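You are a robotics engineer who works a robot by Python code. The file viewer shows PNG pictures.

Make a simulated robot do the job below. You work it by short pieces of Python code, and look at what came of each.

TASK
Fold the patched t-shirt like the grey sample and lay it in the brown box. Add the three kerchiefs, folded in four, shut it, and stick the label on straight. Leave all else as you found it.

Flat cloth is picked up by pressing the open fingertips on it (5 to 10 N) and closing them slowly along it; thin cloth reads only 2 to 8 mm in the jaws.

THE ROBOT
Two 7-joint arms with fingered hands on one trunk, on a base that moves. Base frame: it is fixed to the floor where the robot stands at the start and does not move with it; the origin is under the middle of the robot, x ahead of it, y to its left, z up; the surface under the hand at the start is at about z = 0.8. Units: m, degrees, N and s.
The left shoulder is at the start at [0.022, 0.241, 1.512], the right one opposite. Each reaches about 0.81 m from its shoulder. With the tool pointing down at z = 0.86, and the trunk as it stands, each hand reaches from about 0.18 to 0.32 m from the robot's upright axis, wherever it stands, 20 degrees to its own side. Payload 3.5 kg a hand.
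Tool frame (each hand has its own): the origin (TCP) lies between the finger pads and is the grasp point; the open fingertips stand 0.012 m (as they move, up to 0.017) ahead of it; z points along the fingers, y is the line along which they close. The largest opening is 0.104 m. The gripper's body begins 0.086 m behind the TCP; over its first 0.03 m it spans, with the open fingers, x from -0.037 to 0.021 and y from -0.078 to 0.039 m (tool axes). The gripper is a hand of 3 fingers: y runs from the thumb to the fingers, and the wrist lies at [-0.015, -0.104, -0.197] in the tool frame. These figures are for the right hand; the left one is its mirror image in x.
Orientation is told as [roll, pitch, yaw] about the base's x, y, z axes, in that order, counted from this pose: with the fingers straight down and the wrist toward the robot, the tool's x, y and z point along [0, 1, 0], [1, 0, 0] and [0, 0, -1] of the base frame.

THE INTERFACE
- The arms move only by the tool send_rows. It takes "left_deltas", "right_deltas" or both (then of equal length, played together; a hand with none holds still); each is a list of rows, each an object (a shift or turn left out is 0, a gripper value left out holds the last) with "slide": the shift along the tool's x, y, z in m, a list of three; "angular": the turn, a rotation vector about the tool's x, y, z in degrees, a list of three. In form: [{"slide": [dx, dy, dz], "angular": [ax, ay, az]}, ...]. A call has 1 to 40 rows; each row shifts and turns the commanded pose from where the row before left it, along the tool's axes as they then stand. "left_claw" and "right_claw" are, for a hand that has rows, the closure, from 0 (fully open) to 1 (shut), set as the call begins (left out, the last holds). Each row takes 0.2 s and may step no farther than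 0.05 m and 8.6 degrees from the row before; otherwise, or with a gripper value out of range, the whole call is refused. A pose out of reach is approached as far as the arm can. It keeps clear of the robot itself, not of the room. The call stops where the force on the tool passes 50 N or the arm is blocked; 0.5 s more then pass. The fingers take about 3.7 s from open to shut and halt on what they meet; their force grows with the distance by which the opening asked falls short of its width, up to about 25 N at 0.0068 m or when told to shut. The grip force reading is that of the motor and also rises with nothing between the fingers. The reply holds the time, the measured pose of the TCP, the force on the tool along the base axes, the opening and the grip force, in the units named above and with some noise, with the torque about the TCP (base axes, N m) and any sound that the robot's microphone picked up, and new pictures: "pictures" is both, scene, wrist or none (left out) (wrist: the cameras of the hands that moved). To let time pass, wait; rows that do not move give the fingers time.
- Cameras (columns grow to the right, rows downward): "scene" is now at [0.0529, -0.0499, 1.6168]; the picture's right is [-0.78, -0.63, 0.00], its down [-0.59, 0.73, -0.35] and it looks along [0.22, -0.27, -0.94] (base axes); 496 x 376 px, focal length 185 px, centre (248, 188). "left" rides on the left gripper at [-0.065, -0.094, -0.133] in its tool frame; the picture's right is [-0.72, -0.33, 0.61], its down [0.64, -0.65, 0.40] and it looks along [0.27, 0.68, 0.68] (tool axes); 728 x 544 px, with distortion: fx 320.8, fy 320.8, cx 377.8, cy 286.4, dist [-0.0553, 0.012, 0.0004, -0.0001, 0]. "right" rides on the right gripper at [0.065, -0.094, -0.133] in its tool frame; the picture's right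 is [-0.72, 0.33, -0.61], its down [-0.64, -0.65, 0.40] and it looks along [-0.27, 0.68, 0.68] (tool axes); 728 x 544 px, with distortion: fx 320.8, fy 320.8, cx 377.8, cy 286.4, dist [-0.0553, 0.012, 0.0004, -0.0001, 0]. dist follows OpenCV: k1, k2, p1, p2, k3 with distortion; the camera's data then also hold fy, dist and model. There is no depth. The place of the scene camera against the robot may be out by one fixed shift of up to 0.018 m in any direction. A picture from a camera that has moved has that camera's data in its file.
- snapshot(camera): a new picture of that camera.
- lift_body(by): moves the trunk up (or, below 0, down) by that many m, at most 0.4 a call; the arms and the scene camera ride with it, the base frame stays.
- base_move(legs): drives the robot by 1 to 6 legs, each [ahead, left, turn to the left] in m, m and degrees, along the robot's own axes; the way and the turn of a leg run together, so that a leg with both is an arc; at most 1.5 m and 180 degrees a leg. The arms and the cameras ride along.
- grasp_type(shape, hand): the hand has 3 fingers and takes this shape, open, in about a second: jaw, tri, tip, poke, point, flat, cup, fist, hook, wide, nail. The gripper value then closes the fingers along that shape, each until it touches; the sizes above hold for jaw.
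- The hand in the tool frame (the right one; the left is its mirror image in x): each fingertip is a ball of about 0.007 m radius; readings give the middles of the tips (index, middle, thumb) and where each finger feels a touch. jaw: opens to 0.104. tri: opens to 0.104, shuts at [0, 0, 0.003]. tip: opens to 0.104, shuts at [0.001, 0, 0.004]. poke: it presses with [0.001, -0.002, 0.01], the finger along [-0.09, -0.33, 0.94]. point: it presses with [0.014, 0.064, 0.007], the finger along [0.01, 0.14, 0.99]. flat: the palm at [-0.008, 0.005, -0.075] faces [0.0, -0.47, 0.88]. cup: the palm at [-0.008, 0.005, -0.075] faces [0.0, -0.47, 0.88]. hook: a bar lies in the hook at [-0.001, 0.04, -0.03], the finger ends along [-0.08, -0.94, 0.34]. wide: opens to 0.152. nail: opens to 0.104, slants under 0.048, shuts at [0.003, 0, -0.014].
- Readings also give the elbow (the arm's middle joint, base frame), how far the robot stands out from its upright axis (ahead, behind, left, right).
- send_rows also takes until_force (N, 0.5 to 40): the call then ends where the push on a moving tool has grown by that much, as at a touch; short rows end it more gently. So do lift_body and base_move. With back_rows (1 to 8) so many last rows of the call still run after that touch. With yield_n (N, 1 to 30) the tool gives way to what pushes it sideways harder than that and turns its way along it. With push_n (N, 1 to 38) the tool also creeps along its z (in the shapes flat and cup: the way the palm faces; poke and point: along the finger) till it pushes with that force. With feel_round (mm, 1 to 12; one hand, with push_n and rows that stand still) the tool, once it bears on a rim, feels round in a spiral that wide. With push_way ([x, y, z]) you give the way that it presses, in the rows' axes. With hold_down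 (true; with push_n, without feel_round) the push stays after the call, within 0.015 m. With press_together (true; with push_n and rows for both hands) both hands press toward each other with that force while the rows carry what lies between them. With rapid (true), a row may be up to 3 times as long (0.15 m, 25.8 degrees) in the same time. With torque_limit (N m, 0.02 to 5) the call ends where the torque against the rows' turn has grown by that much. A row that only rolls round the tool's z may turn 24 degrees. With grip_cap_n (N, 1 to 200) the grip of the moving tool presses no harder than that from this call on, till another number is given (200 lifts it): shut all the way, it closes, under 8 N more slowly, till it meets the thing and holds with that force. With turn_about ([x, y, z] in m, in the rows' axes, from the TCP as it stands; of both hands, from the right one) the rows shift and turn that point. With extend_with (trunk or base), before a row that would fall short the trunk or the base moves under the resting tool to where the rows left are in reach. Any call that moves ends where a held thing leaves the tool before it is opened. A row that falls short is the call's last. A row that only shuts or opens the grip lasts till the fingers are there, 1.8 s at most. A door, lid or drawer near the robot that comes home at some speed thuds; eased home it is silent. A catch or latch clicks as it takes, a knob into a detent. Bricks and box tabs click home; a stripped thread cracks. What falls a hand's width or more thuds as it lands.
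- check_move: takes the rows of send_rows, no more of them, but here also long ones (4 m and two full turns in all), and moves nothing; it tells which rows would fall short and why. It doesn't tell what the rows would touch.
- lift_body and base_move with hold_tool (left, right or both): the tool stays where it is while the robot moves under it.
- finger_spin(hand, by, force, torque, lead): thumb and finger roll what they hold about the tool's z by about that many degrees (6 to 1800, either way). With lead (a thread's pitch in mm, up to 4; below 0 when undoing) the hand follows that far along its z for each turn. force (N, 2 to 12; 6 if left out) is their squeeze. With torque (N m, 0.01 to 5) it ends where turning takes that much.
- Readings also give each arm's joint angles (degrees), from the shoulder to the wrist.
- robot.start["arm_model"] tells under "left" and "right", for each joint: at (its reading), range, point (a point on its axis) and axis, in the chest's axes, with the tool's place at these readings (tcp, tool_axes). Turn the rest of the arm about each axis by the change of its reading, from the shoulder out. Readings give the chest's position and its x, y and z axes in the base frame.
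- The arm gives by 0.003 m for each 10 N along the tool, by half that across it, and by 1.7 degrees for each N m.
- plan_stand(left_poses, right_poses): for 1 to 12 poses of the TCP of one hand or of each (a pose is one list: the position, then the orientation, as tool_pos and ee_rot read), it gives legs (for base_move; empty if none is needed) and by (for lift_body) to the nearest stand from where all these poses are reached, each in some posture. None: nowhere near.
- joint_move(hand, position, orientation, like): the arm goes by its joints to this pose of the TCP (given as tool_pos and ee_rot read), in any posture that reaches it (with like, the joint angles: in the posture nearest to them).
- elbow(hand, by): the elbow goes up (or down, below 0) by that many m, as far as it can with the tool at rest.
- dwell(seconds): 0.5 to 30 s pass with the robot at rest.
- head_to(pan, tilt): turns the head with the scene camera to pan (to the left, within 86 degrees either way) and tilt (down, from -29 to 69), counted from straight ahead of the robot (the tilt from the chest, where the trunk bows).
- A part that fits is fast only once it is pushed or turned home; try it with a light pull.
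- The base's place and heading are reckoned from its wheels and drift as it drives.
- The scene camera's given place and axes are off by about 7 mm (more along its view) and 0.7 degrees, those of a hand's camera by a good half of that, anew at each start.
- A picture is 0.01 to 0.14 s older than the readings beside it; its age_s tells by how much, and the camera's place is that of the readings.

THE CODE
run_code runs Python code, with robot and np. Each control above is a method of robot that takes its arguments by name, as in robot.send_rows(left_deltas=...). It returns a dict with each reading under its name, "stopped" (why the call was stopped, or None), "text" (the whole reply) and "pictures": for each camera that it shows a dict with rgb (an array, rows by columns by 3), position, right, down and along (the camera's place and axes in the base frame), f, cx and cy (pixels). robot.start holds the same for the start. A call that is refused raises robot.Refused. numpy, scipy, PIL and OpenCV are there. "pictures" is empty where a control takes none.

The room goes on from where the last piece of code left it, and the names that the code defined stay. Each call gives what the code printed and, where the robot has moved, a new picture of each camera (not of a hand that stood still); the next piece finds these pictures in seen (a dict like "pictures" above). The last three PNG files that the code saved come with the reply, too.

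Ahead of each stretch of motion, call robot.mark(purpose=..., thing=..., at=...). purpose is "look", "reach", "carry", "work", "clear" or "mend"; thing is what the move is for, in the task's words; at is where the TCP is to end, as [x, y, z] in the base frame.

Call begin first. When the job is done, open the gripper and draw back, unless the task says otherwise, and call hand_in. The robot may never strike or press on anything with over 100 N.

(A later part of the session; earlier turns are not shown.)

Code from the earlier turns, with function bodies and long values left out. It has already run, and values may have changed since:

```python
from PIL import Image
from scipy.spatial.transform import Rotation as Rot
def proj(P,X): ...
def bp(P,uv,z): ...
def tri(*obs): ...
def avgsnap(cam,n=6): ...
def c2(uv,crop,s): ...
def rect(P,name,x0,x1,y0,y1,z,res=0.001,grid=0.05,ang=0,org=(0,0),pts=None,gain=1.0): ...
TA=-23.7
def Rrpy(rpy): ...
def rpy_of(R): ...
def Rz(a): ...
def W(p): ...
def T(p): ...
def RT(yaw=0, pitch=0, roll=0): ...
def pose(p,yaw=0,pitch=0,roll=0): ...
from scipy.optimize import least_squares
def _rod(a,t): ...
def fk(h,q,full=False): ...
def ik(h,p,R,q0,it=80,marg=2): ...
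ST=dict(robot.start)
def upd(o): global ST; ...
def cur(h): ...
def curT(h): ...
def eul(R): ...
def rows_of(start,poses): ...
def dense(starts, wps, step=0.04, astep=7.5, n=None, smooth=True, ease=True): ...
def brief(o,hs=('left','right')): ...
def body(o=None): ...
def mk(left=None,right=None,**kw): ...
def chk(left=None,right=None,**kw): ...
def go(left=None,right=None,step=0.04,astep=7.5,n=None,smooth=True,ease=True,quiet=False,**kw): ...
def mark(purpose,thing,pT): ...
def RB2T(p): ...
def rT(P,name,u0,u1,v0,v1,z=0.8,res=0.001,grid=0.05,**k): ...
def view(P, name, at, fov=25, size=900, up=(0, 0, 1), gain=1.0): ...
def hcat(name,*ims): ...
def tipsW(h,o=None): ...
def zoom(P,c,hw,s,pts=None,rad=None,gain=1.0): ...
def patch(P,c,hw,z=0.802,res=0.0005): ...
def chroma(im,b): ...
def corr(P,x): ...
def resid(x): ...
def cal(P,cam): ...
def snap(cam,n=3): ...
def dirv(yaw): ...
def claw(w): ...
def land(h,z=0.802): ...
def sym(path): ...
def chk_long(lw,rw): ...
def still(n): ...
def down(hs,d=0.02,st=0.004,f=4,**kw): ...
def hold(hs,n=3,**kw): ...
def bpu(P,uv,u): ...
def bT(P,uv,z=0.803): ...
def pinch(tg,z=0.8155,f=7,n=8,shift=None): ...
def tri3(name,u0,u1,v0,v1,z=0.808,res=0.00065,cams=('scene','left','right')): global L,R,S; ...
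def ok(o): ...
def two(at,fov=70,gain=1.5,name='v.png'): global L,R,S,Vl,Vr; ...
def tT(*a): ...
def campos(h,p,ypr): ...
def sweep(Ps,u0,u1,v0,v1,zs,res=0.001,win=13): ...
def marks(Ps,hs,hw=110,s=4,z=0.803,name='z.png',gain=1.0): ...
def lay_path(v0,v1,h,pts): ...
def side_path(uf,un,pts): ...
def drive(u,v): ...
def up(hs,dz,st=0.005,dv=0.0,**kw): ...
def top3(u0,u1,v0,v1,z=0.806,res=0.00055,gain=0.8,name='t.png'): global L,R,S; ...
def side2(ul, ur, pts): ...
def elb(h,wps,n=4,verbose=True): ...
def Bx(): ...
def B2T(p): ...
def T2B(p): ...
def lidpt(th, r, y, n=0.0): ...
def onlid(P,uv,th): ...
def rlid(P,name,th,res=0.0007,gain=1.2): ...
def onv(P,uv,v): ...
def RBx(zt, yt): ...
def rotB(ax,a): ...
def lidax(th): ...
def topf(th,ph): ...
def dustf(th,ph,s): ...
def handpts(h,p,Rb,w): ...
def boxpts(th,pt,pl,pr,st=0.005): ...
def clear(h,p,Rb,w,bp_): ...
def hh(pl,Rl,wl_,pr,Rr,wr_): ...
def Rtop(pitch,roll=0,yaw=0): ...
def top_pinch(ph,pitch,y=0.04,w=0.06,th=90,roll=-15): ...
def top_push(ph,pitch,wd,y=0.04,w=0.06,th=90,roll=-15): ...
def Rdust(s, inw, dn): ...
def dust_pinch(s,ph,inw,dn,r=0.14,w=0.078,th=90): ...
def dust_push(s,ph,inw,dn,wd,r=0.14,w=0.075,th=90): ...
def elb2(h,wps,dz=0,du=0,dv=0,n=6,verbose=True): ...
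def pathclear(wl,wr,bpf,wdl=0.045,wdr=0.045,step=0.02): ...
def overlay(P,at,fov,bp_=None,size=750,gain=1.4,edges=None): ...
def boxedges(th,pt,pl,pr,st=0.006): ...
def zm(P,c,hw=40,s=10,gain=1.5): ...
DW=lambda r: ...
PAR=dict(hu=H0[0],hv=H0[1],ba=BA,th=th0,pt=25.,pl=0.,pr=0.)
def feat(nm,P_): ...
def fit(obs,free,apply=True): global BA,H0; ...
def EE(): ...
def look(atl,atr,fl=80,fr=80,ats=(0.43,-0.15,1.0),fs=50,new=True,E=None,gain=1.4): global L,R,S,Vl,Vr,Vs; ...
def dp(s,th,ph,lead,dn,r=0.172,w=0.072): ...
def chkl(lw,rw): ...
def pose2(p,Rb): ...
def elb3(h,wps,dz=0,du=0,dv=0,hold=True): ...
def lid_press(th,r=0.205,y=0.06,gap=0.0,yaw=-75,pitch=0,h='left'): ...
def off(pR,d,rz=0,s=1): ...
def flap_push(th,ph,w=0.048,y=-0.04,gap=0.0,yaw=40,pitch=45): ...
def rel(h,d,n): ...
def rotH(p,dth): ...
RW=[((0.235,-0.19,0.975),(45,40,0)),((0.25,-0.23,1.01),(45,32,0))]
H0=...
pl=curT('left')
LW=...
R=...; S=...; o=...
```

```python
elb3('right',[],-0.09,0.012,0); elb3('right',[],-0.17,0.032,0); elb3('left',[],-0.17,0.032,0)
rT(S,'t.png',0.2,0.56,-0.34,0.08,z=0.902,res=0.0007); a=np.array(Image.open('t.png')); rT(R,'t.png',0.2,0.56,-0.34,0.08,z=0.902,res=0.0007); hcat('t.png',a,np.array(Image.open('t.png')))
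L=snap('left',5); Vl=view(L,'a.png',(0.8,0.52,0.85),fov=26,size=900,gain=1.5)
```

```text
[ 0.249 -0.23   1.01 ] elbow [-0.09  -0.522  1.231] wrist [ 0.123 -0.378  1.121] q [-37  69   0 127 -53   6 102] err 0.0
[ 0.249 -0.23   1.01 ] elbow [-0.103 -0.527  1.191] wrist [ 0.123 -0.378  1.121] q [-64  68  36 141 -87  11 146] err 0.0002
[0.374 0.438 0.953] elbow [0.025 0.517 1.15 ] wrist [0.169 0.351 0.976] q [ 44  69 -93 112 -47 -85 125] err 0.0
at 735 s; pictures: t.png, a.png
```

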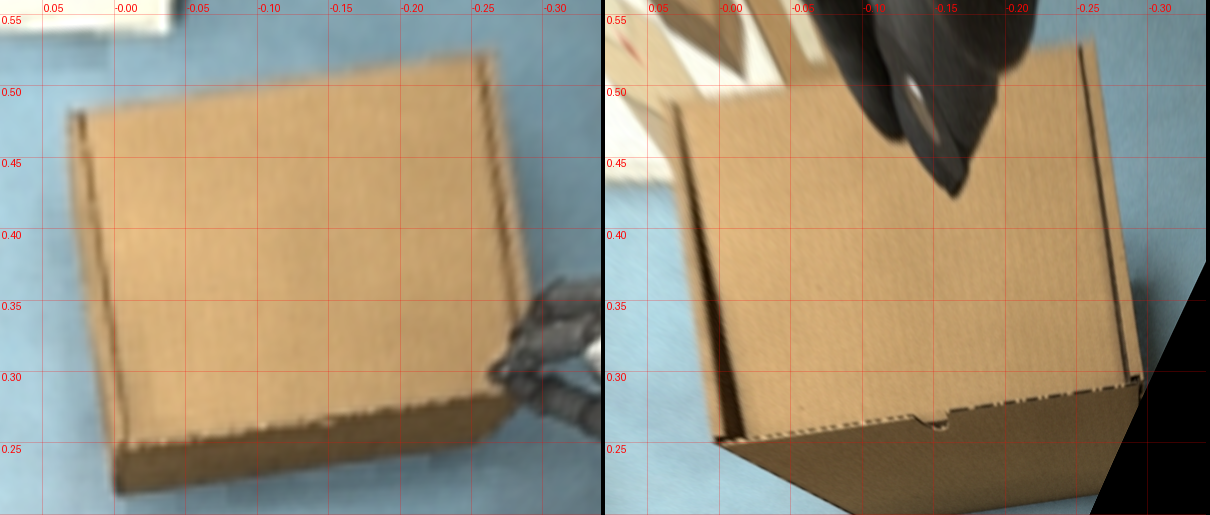

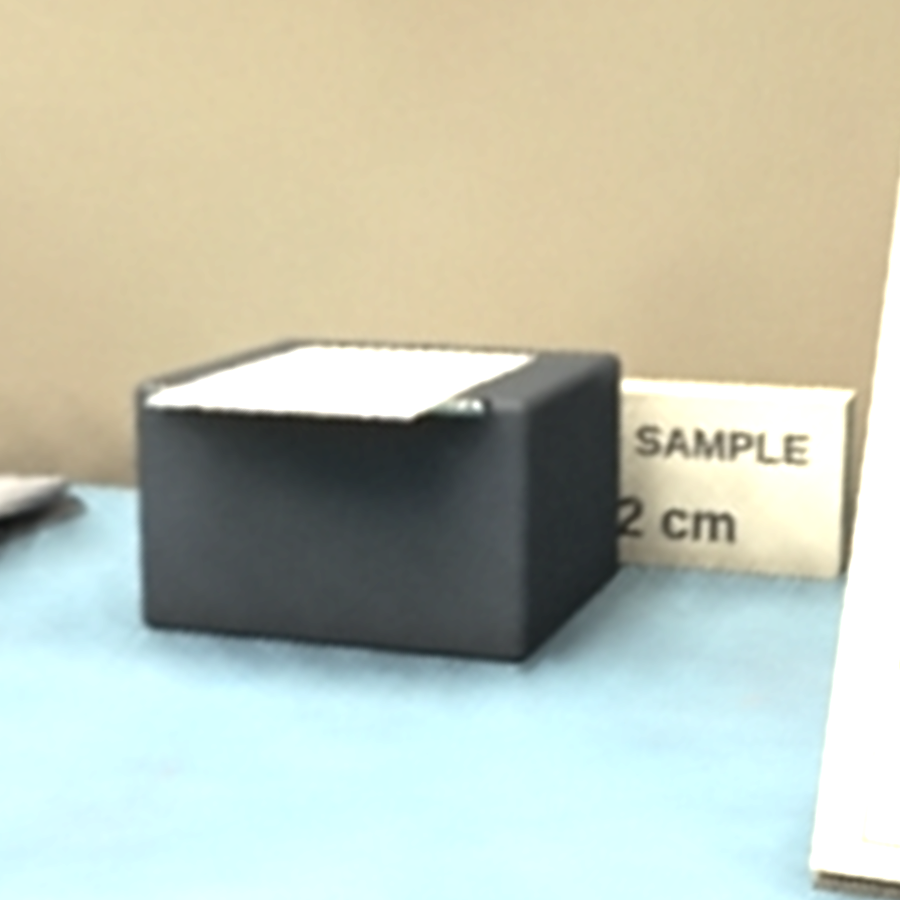

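```python
RW=[((0.39,-0.11,1.03),(38,28,0))]
elb2('right',RW)
def elb4(h,wps,shifts):
    C0=np.array(ST['chest position']); A=np.array(ST['chest axes']).T; q=np.array(ST[h+'_joint angles'],float); p0,R0=cur(h)
    for p,o_ in wps:
        p1=W(p); R1=RT(*o_); rv=Rot.from_matrix(R1@R0.T).as_rotvec()
        for k in range(1,7): q,e=ik(h,A.T@(p0+(p1-p0)*k/6-C0),A.T@Rot.from_rotvec(rv*k/6).as_matrix()@R0,q)
        p0,R0=p1,R1
    for s in np.linspace(0.1,1,10):
        C=C0+W(np.array(shifts)*s); q,e=ik(h,A.T@(p0-C),A.T@R0,q)
    pts=fk(h,q,True)[2]; print('elbow',np.round(T(C+A@pts[3]),3),np.round(q),round(e,4))
elb4('right',RW,(0.032,0,-0.17))
```

```text
[ 0.39 -0.11  1.03] elbow [ 0.112 -0.439  1.286] wrist [ 0.254 -0.236  1.155] q [ 53  49 -92 100 -26 -21  94] err 0.0
elbow [ 0.142 -0.481  1.231] [  87.   61. -106.  128.   10.  -33.   78.] 0.0
at 735 s; pictures: none, as the robot has not moved
```

```python
def arc(u,v,hdT):
    x,y,hd=ST['robot x, y, heading']; d=W([u,v,0])[:2]-np.array([x,y]); c,s=np.cos(np.radians(hd)),np.sin(np.radians(hd))
    d=np.array([c*d[0]+s*d[1],-s*d[0]+c*d[1]]); t=hdT+TA-hd; a=np.radians(t)
    V=np.array([[np.sin(a)/a,-(1-np.cos(a))/a],[(1-np.cos(a))/a,np.sin(a)/a]]) if abs(a)>1e-3 else np.eye(2)
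    g=np.linalg.solve(V,d); print('leg',g,t)
    o=upd(robot.base_move(legs=[[float(g[0]),float(g[1]),float(t)]])); brief(o); body(); return o
o=go(None,RW,step=0.035,right_claw=1)
if not o['stopped']:
    o=upd(robot.lift_body(by=-0.17,hold_tool='both')); brief(o); body()
if not o['stopped']:
    o=arc(-0.025,0.35,-23)
S=snap('scene',5);L=snap('left',4);R=snap('right',3)
Vl=view(L,None,(0.76,0.54,0.87),fov=50,size=800,gain=1.4);Vs=view(S,None,(0.76,0.54,0.87),fov=24,size=800,gain=1.0); hcat('v.png',Vl,Vs)
```

```text
t=736.3 stopped=None
 right T=[ 0.39   -0.1106  1.0299] ypr=[38.  28.1  0.2] F=[0.2 0.1 0.2] w=0.0000 gf=3.2 q=[ 51  49 -90  99 -25 -20  91]
 right joints allow a turn about the tool's z of: [180.0, -290.0] | stops so far: 1
t=739.4 stopped=None
 left T=[0.374  0.439  0.9534] ypr=[27.1 55.9  0.1] F=[ 0.4  0.8 -0.5] w=0.0350 gf=0.1 q=[ 49  68 -94 112 -46 -85 125]
 right T=[ 0.3904 -0.1106  1.0307] ypr=[38.  28.2  0.2] F=[0.8 0.1 0.3] w=0.0000 gf=2.7 q=[  88   61 -103  127   12  -32   74]
 stops so far: 1
base T [-0.104  0.002  0.   ] hd 2.2 chest T [-0.072  0.003  1.253] axes [[0.9264, -0.365, -0.0927], [0.3666, 0.9304, 0.0], [0.0863, -0.034, 0.9957]] travel [-0.346, 0.408] out [0.53, 0.24, 0.58, 0.56] elbows [0.024 0.516 1.15 ] [ 0.134 -0.48   1.224]
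leg [0.0151 0.3596] -25.200000000000003
t=741.8 stopped=None
 left T=[0.5939 0.5238 0.9532] ypr=[ 1.2 55.9  0.2] F=[-0.   0.8 -1.1] w=0.0350 gf=0.2 q=[ 49  68 -94 112 -46 -85 125]
 right T=[0.3702 0.0226 1.0298] ypr=[12.2 28.2  0.3] F=[0.6 0.1 0. ] w=0.0000 gf=3.0 q=[  88   61 -103  127   12  -32   74]
 stops so far: 1
base T [-0.03   0.341  0.   ] hd -23.6 chest T [0.003 0.326 1.253] axes [[0.6754, -0.7317, -0.0924], [0.7349, 0.6782, 0.001], [0.0619, -0.0686, 0.9957]] travel [-0.347, 0.407] out [0.52, 0.24, 0.57, 0.56] elbows [0.313 0.747 1.149] [-0.02  -0.199  1.224]
at 742 s; pictures: scene, right, left, v.png
```

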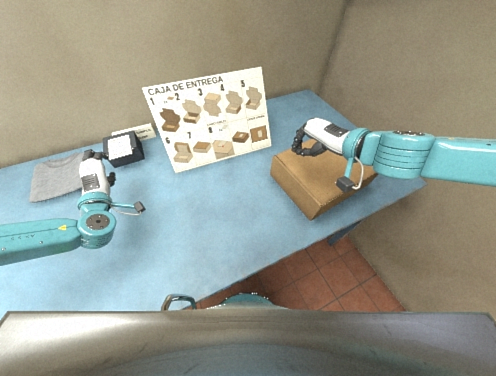

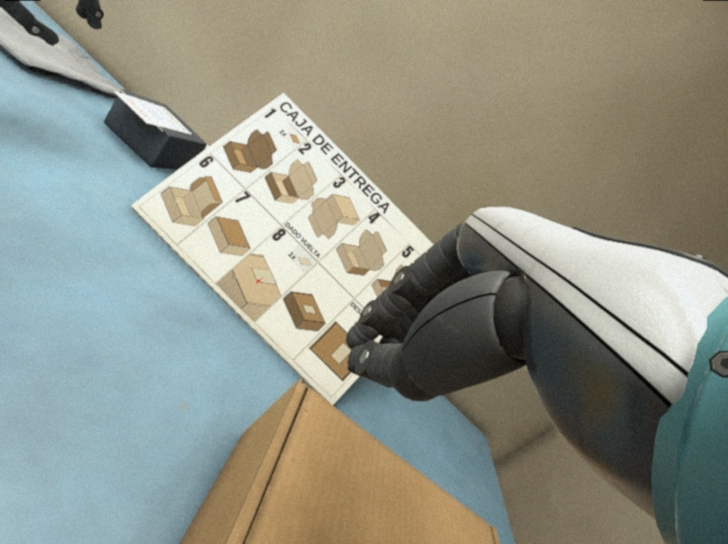

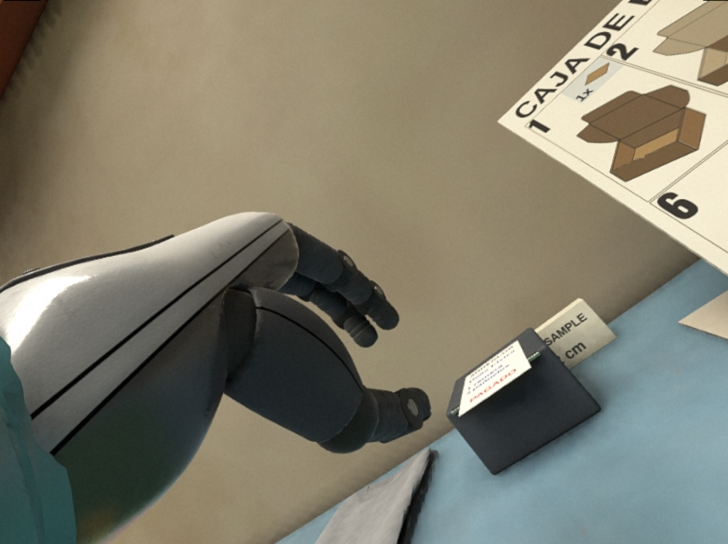

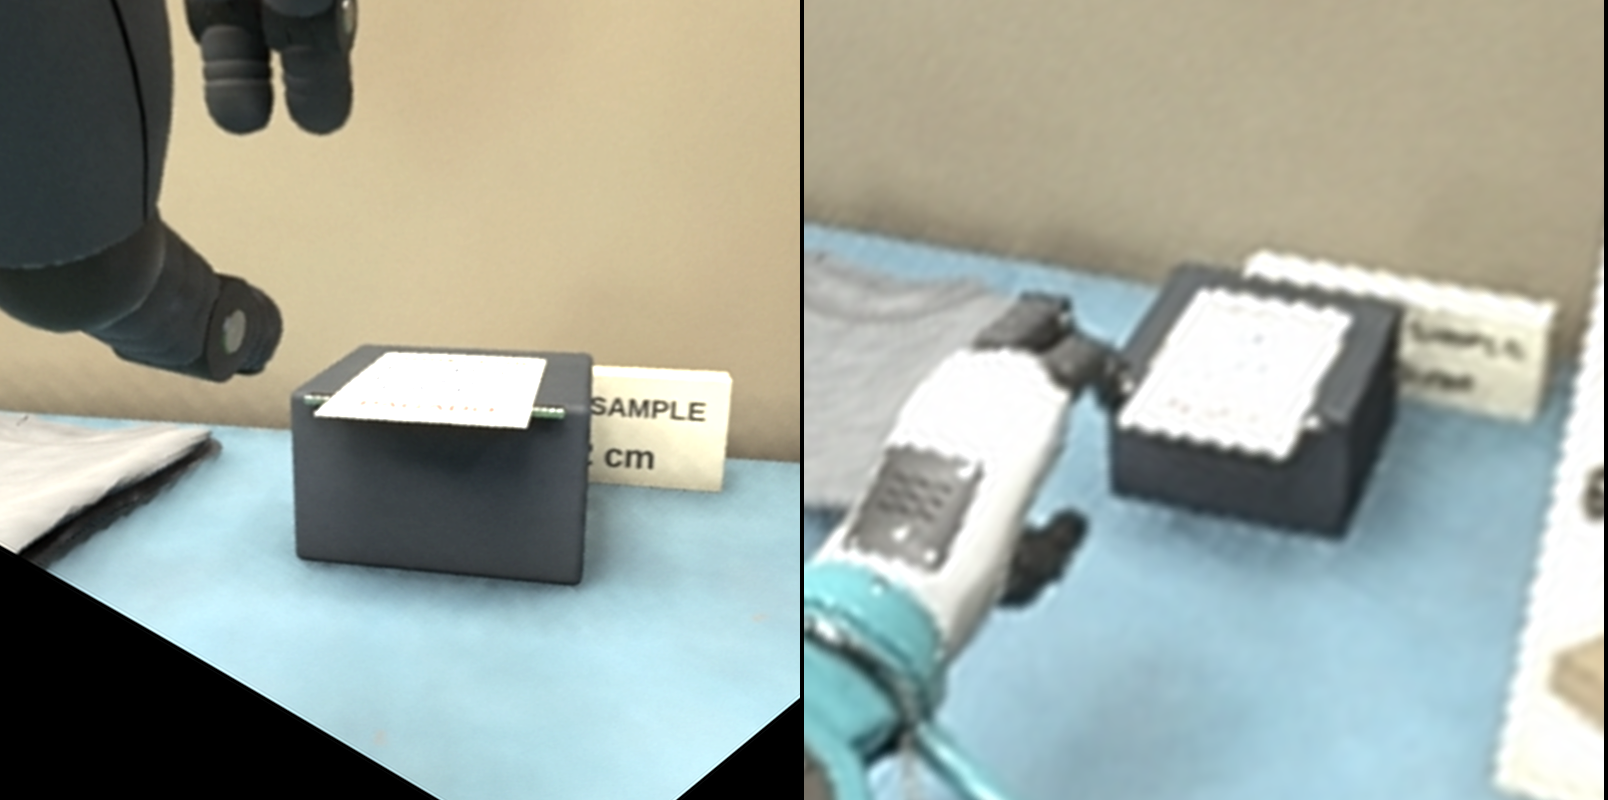

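```python
Vr=view(R,'a.png',(0.77,0.53,0.87),fov=16,size=800,gain=1.2)
def labc(x,LW_=0.077,LN=0.114):
    u,v,z,a=x[:4]; e=np.array([np.cos(a),np.sin(a),0]); n=np.array([-np.sin(a),np.cos(a),0]); p=np.array([u,v,z])
    return np.array([p+n*LW_/2,p-n*LW_/2,p+e*LN+n*LW_/2,p+e*LN-n*LW_/2])
obsL=np.array([(314,414),(529,428),(385,351),(546,358)],float); obsS=np.array([(314,422),(485,459),(396,290),(546,312)],float)
for wS in (0,0.3):
    r_=least_squares(lambda x: np.r_[(proj(Vl,np.array([W(p) for p in labc(x)]))-obsL).ravel(),wS*(proj(Vs,np.array([W(p) for p in labc(x)]))-obsS).ravel()],[0.72,0.53,0.875,0.03])
    print(np.round(r_.x[:3],4),np.degrees(r_.x[3]),np.round(r_.fun,1))
print('bottom',np.round(bT(Vl,np.array([[297,559.],[581,585]]),0.801),4))
for a,b in zip(obsL,obsS): print(tT((Vl,tuple(a)),(Vs,tuple(b))))
```

```text
[0.7178 0.5223 0.8745] 2.524836907388338 [-1.1 -0.9  0.9 -2.6  0.1  2.6  0.2  2.2  0.   0.   0.   0.   0.   0.   0.   0. ]
[0.7226 0.5235 0.8736] 2.53426856125903 [ 0.4 -1.9 -1.2 -3.9  0.3  2.5 -1.6  2.1  3.1  2.6  1.1  0.9  1.6  3.6  1.6  4.7]
bottom [[0.7491 0.5819 0.801 ]
 [0.7547 0.465  0.801 ]]
(array([0.7301, 0.5682, 0.8703]), [array([-6.6, -0.6]), array([5.4, 0.6])])
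(array([0.7271, 0.4863, 0.872 ]), [array([-4. , -1.9]), array([3. , 1.7])])
(array([0.8454, 0.5719, 0.873 ]), [array([-3.4, -0.7]), array([3.4, 0.8])])
(array([0.8492, 0.4932, 0.8736]), [array([-6. , -2.7]), array([5.6, 3.1])])
at 742 s; pictures: a.png
```

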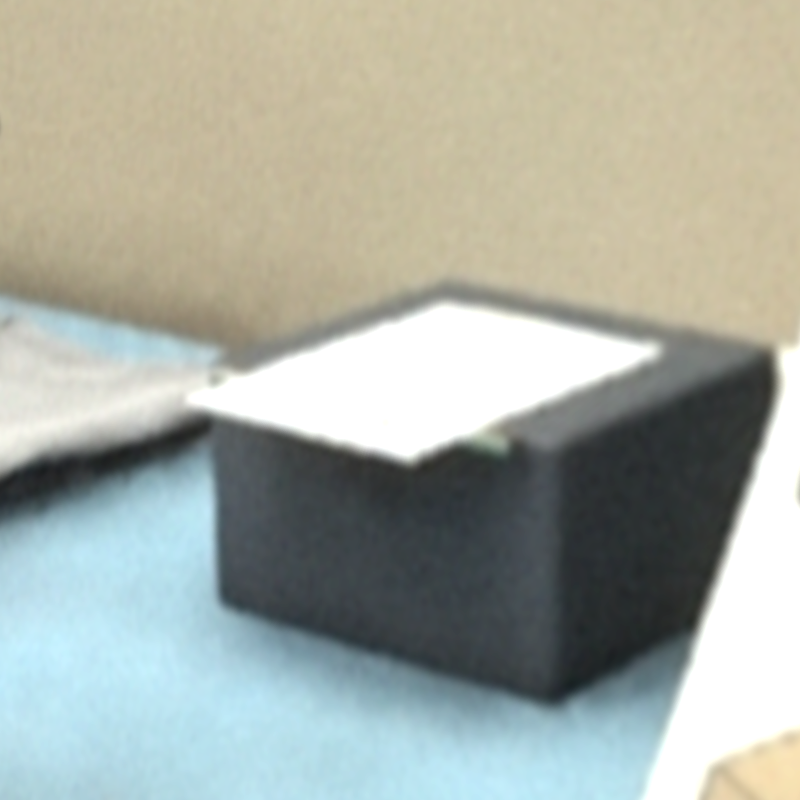

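```python
obsR=np.array([(186,399),(413,464),(447,298),(666,349)],float)
for a,b in zip(obsL,obsR): print(tT((Vl,tuple(a)),(Vr,tuple(b))))
LAB=np.array([0.720,0.5228,0.874]); LY=2.4; PL_=63
eL=np.array([np.cos(np.radians(LY)),np.sin(np.radians(LY)),0])
grasp=LAB+eL*0.010+[0,0,0.0015]
LW=[(LAB-eL*0.07+[0,0,0.02],(LY,60,0)),(LAB-eL*0.028+[0,0,0.003],(LY,PL_,0))]
elb2('left',LW+[(grasp,(LY,PL_,0))]); o=chk(LW+[(grasp,(LY,PL_,0))],None,step=0.02)
P,Rd=handpts('left',grasp,RT(LY,PL_,0),0.03); print('lowest',(P[:,2]-Rd).min())
if ok(o):
    o=go(LW,None,step=0.018,left_claw=claw(0.032))
    L=snap('left',4);R=snap('right',3);S=snap('scene',3)
    Vl=view(L,None,(0.72,0.52,0.87),fov=50,size=800,gain=1.3);Vr=view(R,None,(0.70,0.52,0.87),fov=24,size=800,gain=1.2); hcat('v.png',Vl,Vr)
```

```text
(array([0.721 , 0.5624, 0.8741]), [array([-0.7, -3.5]), array([0.3, 4.9])])
(array([0.7214, 0.4844, 0.8738]), [array([-0.3, -2. ]), array([-0. ,  2.8])])
(array([0.8363, 0.568 , 0.8761]), [array([-0.8, -3.1]), array([0.8, 5.3])])
(array([0.8365, 0.4895, 0.876 ]), [array([-0.5, -2.2]), array([0.3, 3.9])])
[0.65  0.52  0.894] elbow [0.33  0.695 1.103] wrist [0.427 0.526 0.902] q [ 48  54 -94  85 -50 -81 136] err 0.0
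[0.692 0.522 0.877] elbow [0.339 0.659 1.084] wrist [0.468 0.527 0.874] q [ 48  47 -94  67 -52 -76 144] err 0.0003
[0.73  0.523 0.876] elbow [0.347 0.632 1.078] wrist [0.506 0.529 0.872] q [ 51  41 -94  54 -53 -69 149] err 0.0002
9 rows: every row is in reach
left fingertips at the last pose, as now bent (base frame): [[0.892, 0.175, 0.895], [0.898, 0.191, 0.895], [0.871, 0.189, 0.85]]
lowest 0.8272714499331004
t=743.7 stopped=None
 left T=[0.6927 0.5224 0.8764] ypr=[ 2.2 63.1 -0.1] F=[ 0.1  0.5 -0.4] w=0.0328 gf=0.0 q=[ 48  46 -94  67 -53 -76 144]
 left joints allow a turn about the tool's z of: [310.0, -310.0] | stops so far: 1
at 744 s; pictures: scene, left, v.png
```

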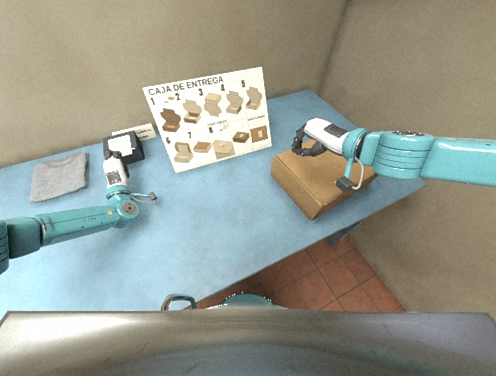

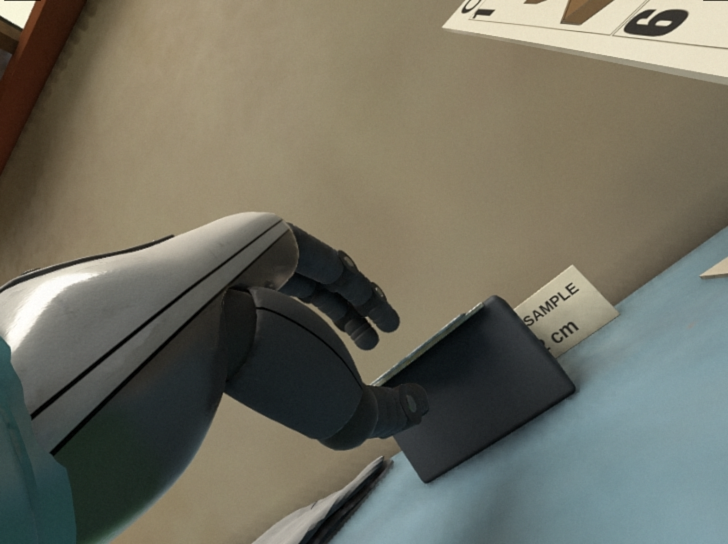

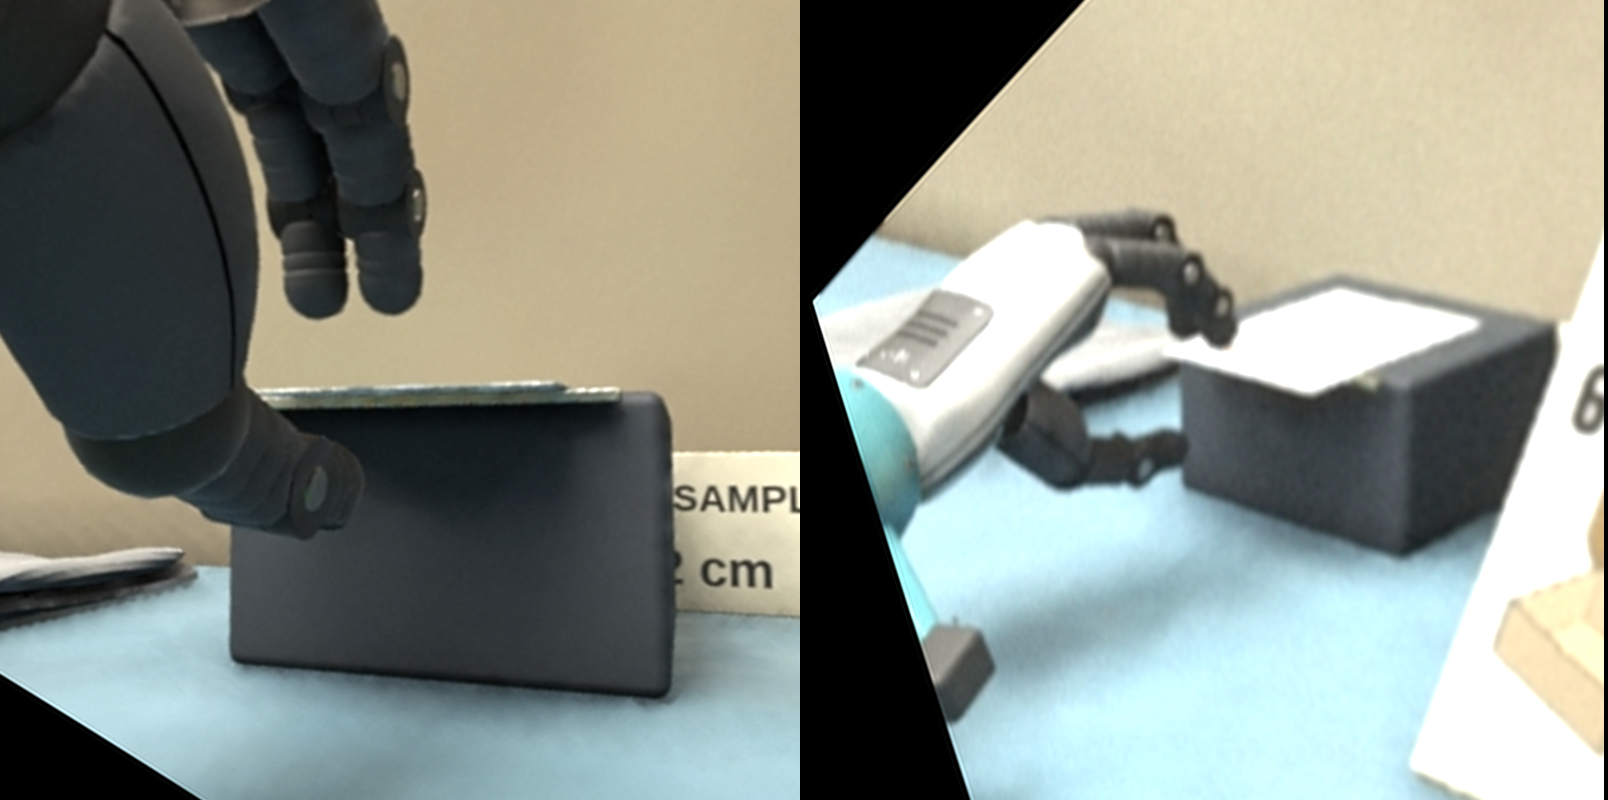

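```python
cR=tT((Vl,(565,383)),(Vr,(509,397))); print(cR)
LAB=np.array([0.7205,0.5230,0.8745])
if np.linalg.norm(cR[0]-[0.722,0.4845,0.8745])<0.005:
    grasp=LAB+eL*0.0115+[0,0,0.002]+np.array([0,-0.0015,0])
    mark('reach','label',grasp)
    o=go([(grasp,(LY,PL_,0))],None,step=0.008,left_claw=claw(0.02))
    if not o['stopped']:
        o=hold(['left'],5,left_claw=1,grip_cap_n=9)
    L=snap('left',4);R=snap('right',3);S=snap('scene',3)
    Vl=view(L,None,(0.73,0.52,0.87),fov=50,size=800,gain=1.3);Vr=view(R,None,(0.74,0.52,0.87),fov=20,size=800,gain=1.1); hcat('v.png',Vl,Vr)
```

```text
(array([0.7213, 0.4835, 0.8737]), [array([-3. , -3.5]), array([1.5, 2.2])])
t=745.2 stopped=None
 left T=[0.7324 0.5224 0.8766] ypr=[ 2.6 63.1  0.1] F=[-0.3  0.1 -0.9] w=0.0188 gf=0.0 q=[ 50  41 -93  53 -53 -68 149]
 left joints allow a turn about the tool's z of: [130.0, -310.0] | stops so far: 1
t=747.4 stopped=None
 left T=[0.7325 0.5229 0.8783] ypr=[ 2.6 63.4  0.1] F=[1.  0.4 2.5] w=0.0006 gf=9.2 q=[ 50  41 -93  53 -54 -69 149]
 left_mean force: [0.35, 0.3, 1.05] | left_touch: [[-0.006, 0.0013, 0.0059], [0.0118, 0.0009, 0.007], [-0.0007, -0.004, -0.0036]] | right_mean force: [0.61, 0.06, 0.29] | left joints allow a turn about the tool's z of: [130.0, -310.0] | stops so far: 1
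at 747 s; pictures: scene, left, v.png
```

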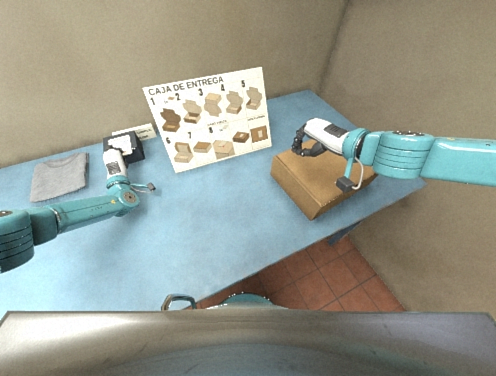

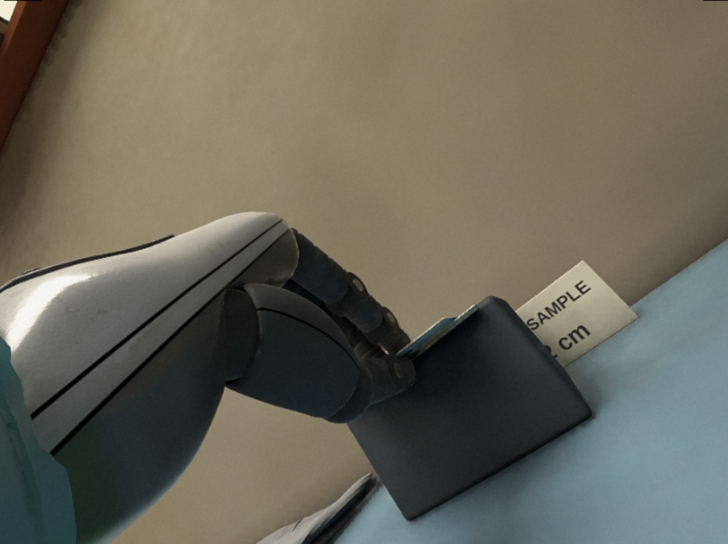

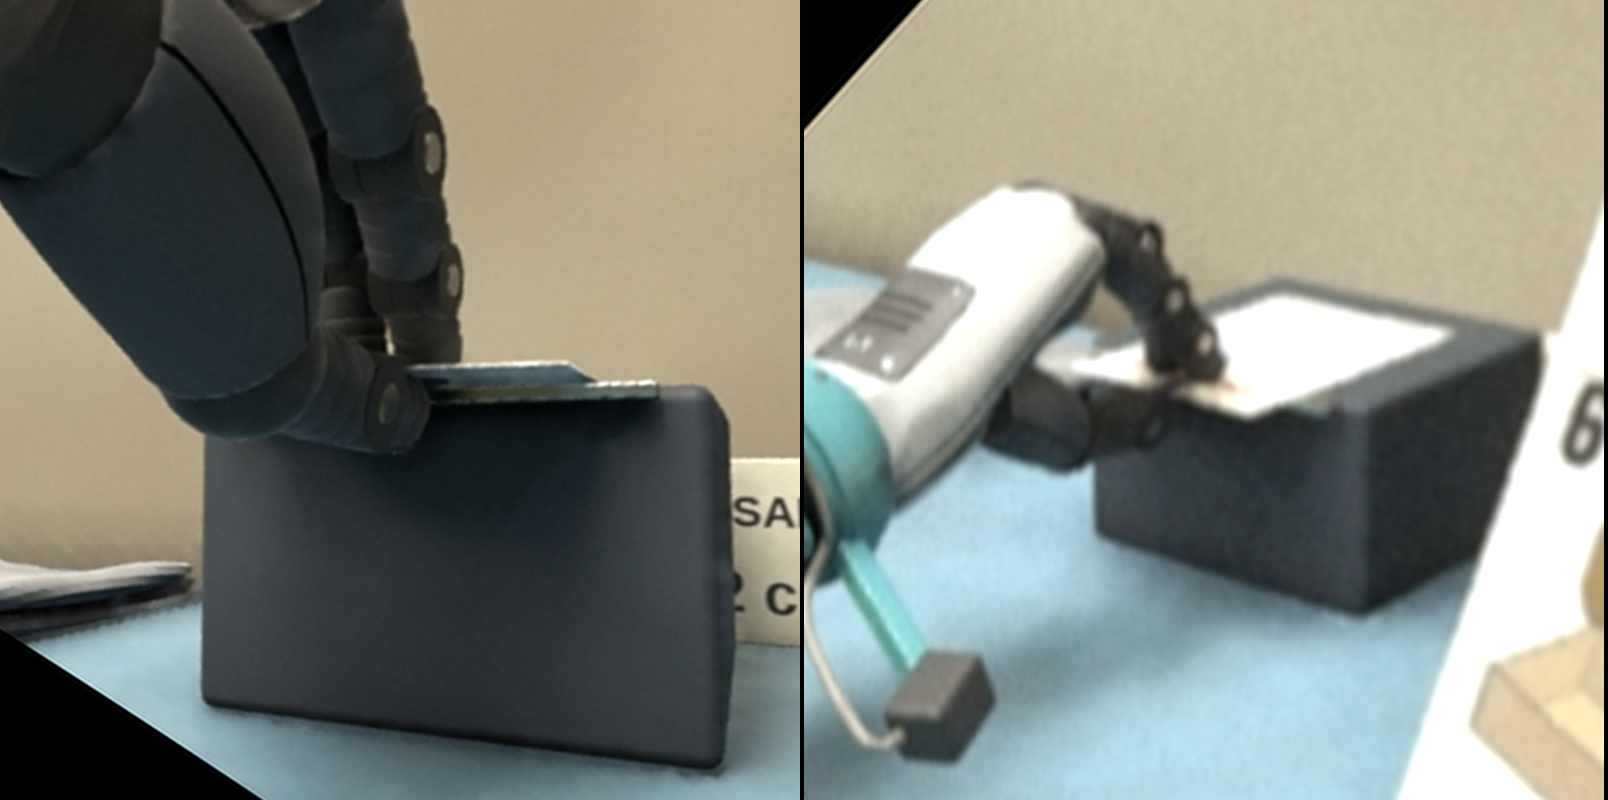

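```python
pl=curT('left'); mark('carry','label',pl+[-0.06,0,0.08])
o=go([(pl+[-0.001,0,0.012],None),(pl+[-0.008,0,0.03],None)],None,step=0.004,left_claw=1,until_force=6)
L=snap('left',4);R=snap('right',3);S=snap('scene',3)
Vl=view(L,None,(0.75,0.52,0.88),fov=50,size=800,gain=1.3);Vr=view(R,None,(0.76,0.52,0.88),fov=20,size=800,gain=1.1); hcat('v.png',Vl,Vr)
```

```text
t=749.4 stopped=None
 left T=[0.7244 0.522  0.9065] ypr=[ 2.6 63.   0.1] F=[ 0.5  0.4 -1.3] w=0.0003 gf=9.1 q=[ 52  48 -91  66 -52 -70 142]
 left_touch: [[-0.0044, -0.0004, 0.0032], [0.011, -0.0016, 0.0025], [-0.0004, -0.0018, 0.0024]] | left joints allow a turn about the tool's z of: [120.0, -310.0] | stops so far: 1
at 749 s; pictures: scene, left, v.png
```

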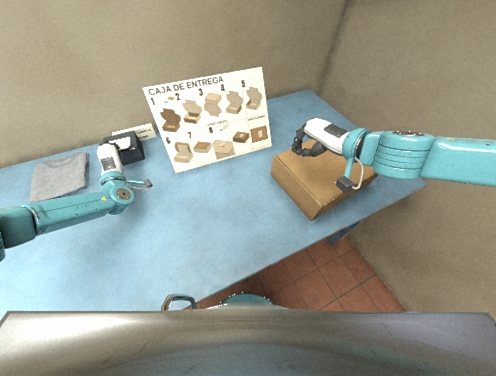

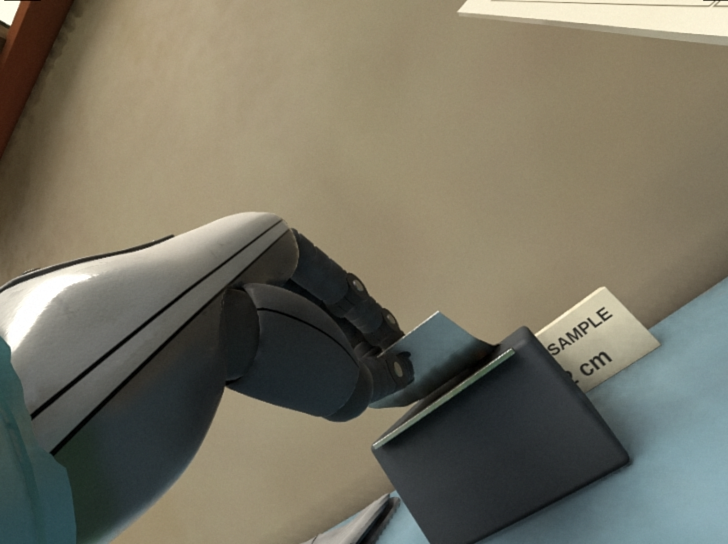

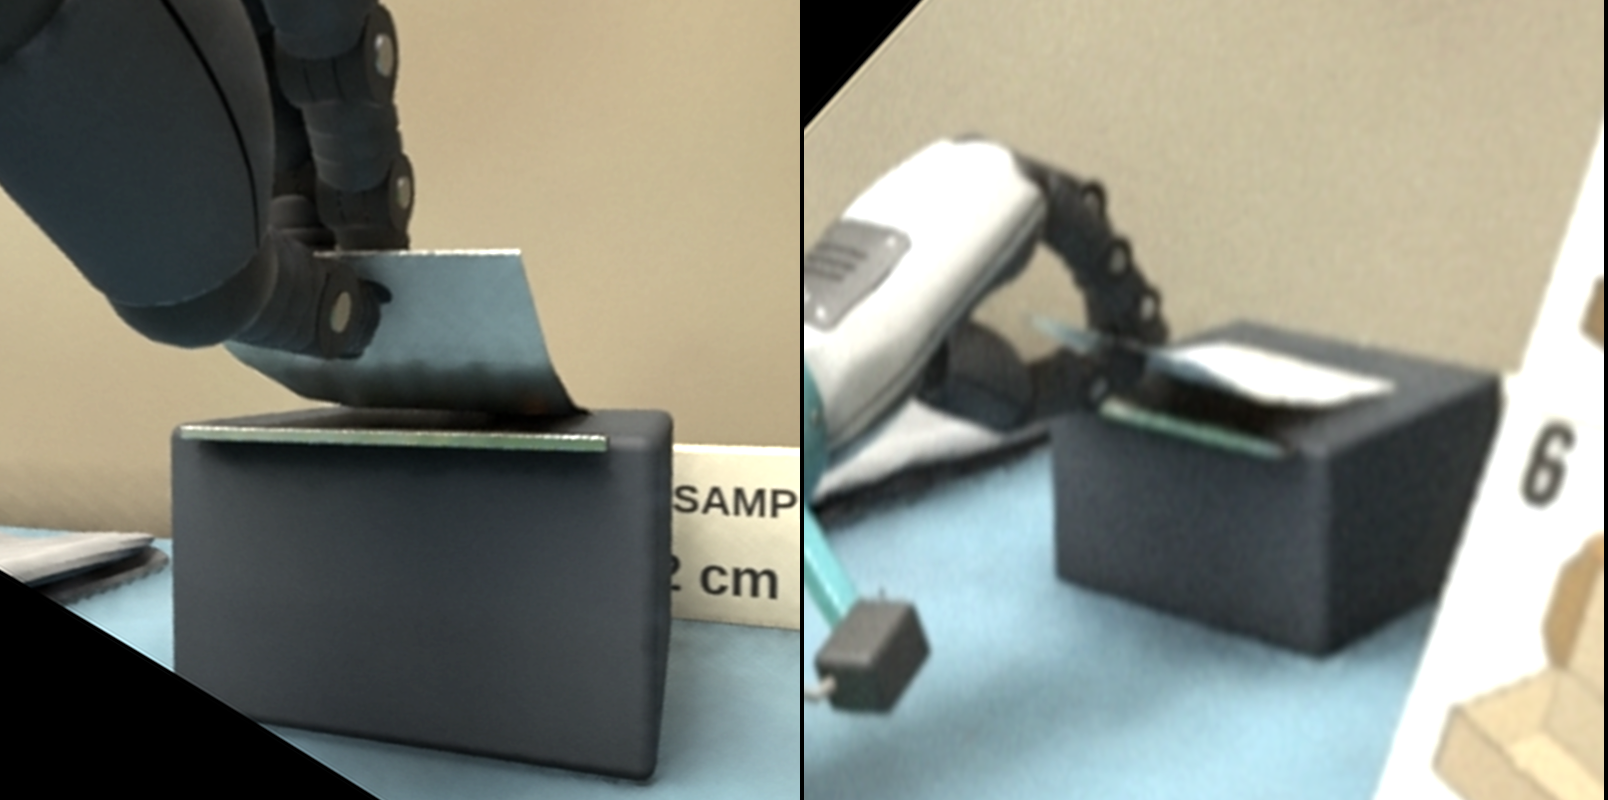

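```python
def stand_eval(ub,vb,hdT,tg,verbose=False):
    x,y,hd=ST['robot x, y, heading']; b0=np.array([x,y,0]); dR=Rz(hdT+TA-hd); b1=W([ub,vb,0])
    C=b1+dR@(np.array(ST['chest position'])-b0); A=dR@np.array(ST['chest axes']).T; out={}
    for h,wps in tg.items():
        q=np.array(ST[h+'_joint angles'],float); p0,R0=cur(h); p0=b1+dR@(p0-b0); R0=dR@R0; em=0; Es=[]
        for p,o_ in wps:
            p1=W(p); R1=RT(*o_); rv=Rot.from_matrix(R1@R0.T).as_rotvec()
            for k in range(1,6): q,e=ik(h,A.T@(p0+(p1-p0)*k/5-C),A.T@Rot.from_rotvec(rv*k/5).as_matrix()@R0,q,it=40)
            em=max(em,e); p0,R0=p1,R1; pts=fk(h,q,True)[2]; Es.append(T(C+A@pts[3]))
        out[h]=(round(em,4),np.round(q).astype(int).tolist(),np.round(Es[-1],2).tolist(),round(min(e_[1] for e_ in Es),2))
    return out
tg={'left':[((0.32,-0.14,1.0),(8,63,0)),((0.345,-0.137,0.93),(8,63,0))],'right':[((0.42,-0.2,1.0),(55,20,0)),((0.425,-0.128,0.912),(55,20,0))]}
for ub,vb,hd in [(-0.2,-0.1,2),(-0.2,-0.1,-10),(-0.2,-0.15,8),(-0.25,-0.12,2),(-0.15,-0.1,2),(-0.2,-0.05,-10),(-0.2,-0.15,15)]:
    print(ub,vb,hd,stand_eval(ub,vb,hd,tg))
print(robot.plan_stand(left_poses=[pose(p,*o_) for p,o_ in tg['left']],right_poses=[pose(p,*o_) for p,o_ in tg['right']])['text'])
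```

```text
-0.2 -0.1 2 {'left': (np.float64(0.0), [49, -5, -97, 66, -54, -90, 109], [0.05, 0.1, 1.03], np.float64(0.1)), 'right': (np.float64(0.0001), [94, 19, -132, 66, 45, 11, 58], [0.16, -0.4, 1.23], np.float64(-0.45))}
-0.2 -0.1 -10 {'left': (np.float64(0.0001), [48, 8, -94, 79, -53, -100, 106], [0.1, 0.11, 1.03], np.float64(0.11)), 'right': (np.float64(0.0001), [91, -7, -145, 39, 39, 27, 77], [0.11, -0.35, 1.2], np.float64(-0.41))}
-0.2 -0.15 8 {'left': (np.float64(0.0), [49, -1, -98, 70, -55, -86, 110], [0.03, 0.09, 1.03], np.float64(0.09)), 'right': (np.float64(0.0001), [90, 25, -122, 72, 42, 1, 55], [0.18, -0.45, 1.21], np.float64(-0.5))}
-0.25 -0.12 2 {'left': (np.float64(0.0003), [52, -5, -95, 58, -52, -83, 114], [0.02, 0.08, 1.05], np.float64(0.08)), 'right': (np.float64(0.0001), [90, 4, -142, 38, 37, 25, 79], [0.11, -0.35, 1.2], np.float64(-0.42))}
-0.15 -0.1 2 {'left': (np.float64(0.0), [45, -2, -99, 76, -57, -97, 104], [0.09, 0.11, 1.02], np.float64(0.11)), 'right': (np.float64(0.0001), [89, 30, -118, 83, 37, -2, 52], [0.19, -0.46, 1.21], np.float64(-0.5))}
-0.2 -0.05 -10 {'left': (np.float64(0.0003), [48, -2, -94, 67, -52, -99, 107], [0.09, 0.1, 1.03], np.float64(0.1)), 'right': (np.float64(0.0001), [91, 0, -142, 42, 36, 29, 75], [0.11, -0.33, 1.21], np.float64(-0.39))}
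-0.2 -0.15 15 {'left': (np.float64(0.0), [49, -9, -100, 62, -56, -80, 112], [0.01, 0.08, 1.04], np.float64(0.08)), 'right': (np.float64(0.0001), [86, 39, -113, 82, 36, -6, 52], [0.2, -0.47, 1.2], np.float64(-0.52))}
legs: [[0.075, -0.3, 0.0]]
by: -0.1
at 749 s; pictures: scene
```

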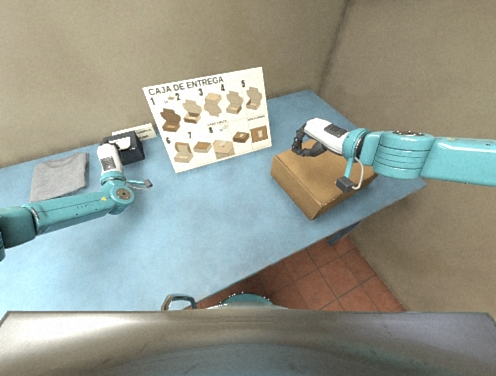

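```python
mark('carry','label',(0.345,-0.137,0.93))
LW=[((0.712,0.522,0.945),(LY,63,0)),((0.67,0.52,0.995),(LY,63,0)),((0.54,0.49,1.04),(0,63,0))]
o=chk(LW,None,step=0.02)
if ok(o):
    o=go(LW,None,step=0.018,left_claw=1)
    L=snap('left',4);R=snap('right',3);S=snap('scene',3); p=curT('left')
    Vl=view(L,None,p+[0.04,0,-0.03],fov=55,size=700,gain=1.5);Vr=view(R,None,p+[0.03,0,-0.02],fov=30,size=700,gain=1.1);Vs=view(S,None,p+[0.03,0,-0.02],fov=24,size=700); hcat('v.png',Vl,Vr,Vs)
```

```text
13 rows: every row is in reach
left fingertips at the last pose, as now bent (base frame): [[0.694, 0.224, 1.042], [0.7, 0.239, 1.043], [0.691, 0.232, 1.033]]
t=752.7 stopped=None
 left T=[0.5407 0.4911 1.0403] ypr=[ 0.2 62.7  0.1] F=[ 0.7 -0.  -1.5] w=0.0003 gf=9.1 q=[ 51  71 -94 131 -51 -97 112]
 left_touch: [[-0.0046, -0.0012, 0.0029], [0.011, -0.0004, 0.003], [-0.0004, -0.0005, 0.0025]] | left joints allow a turn about the tool's z of: [80.0, -150.0] | stops so far: 1
at 753 s; pictures: scene, left
```

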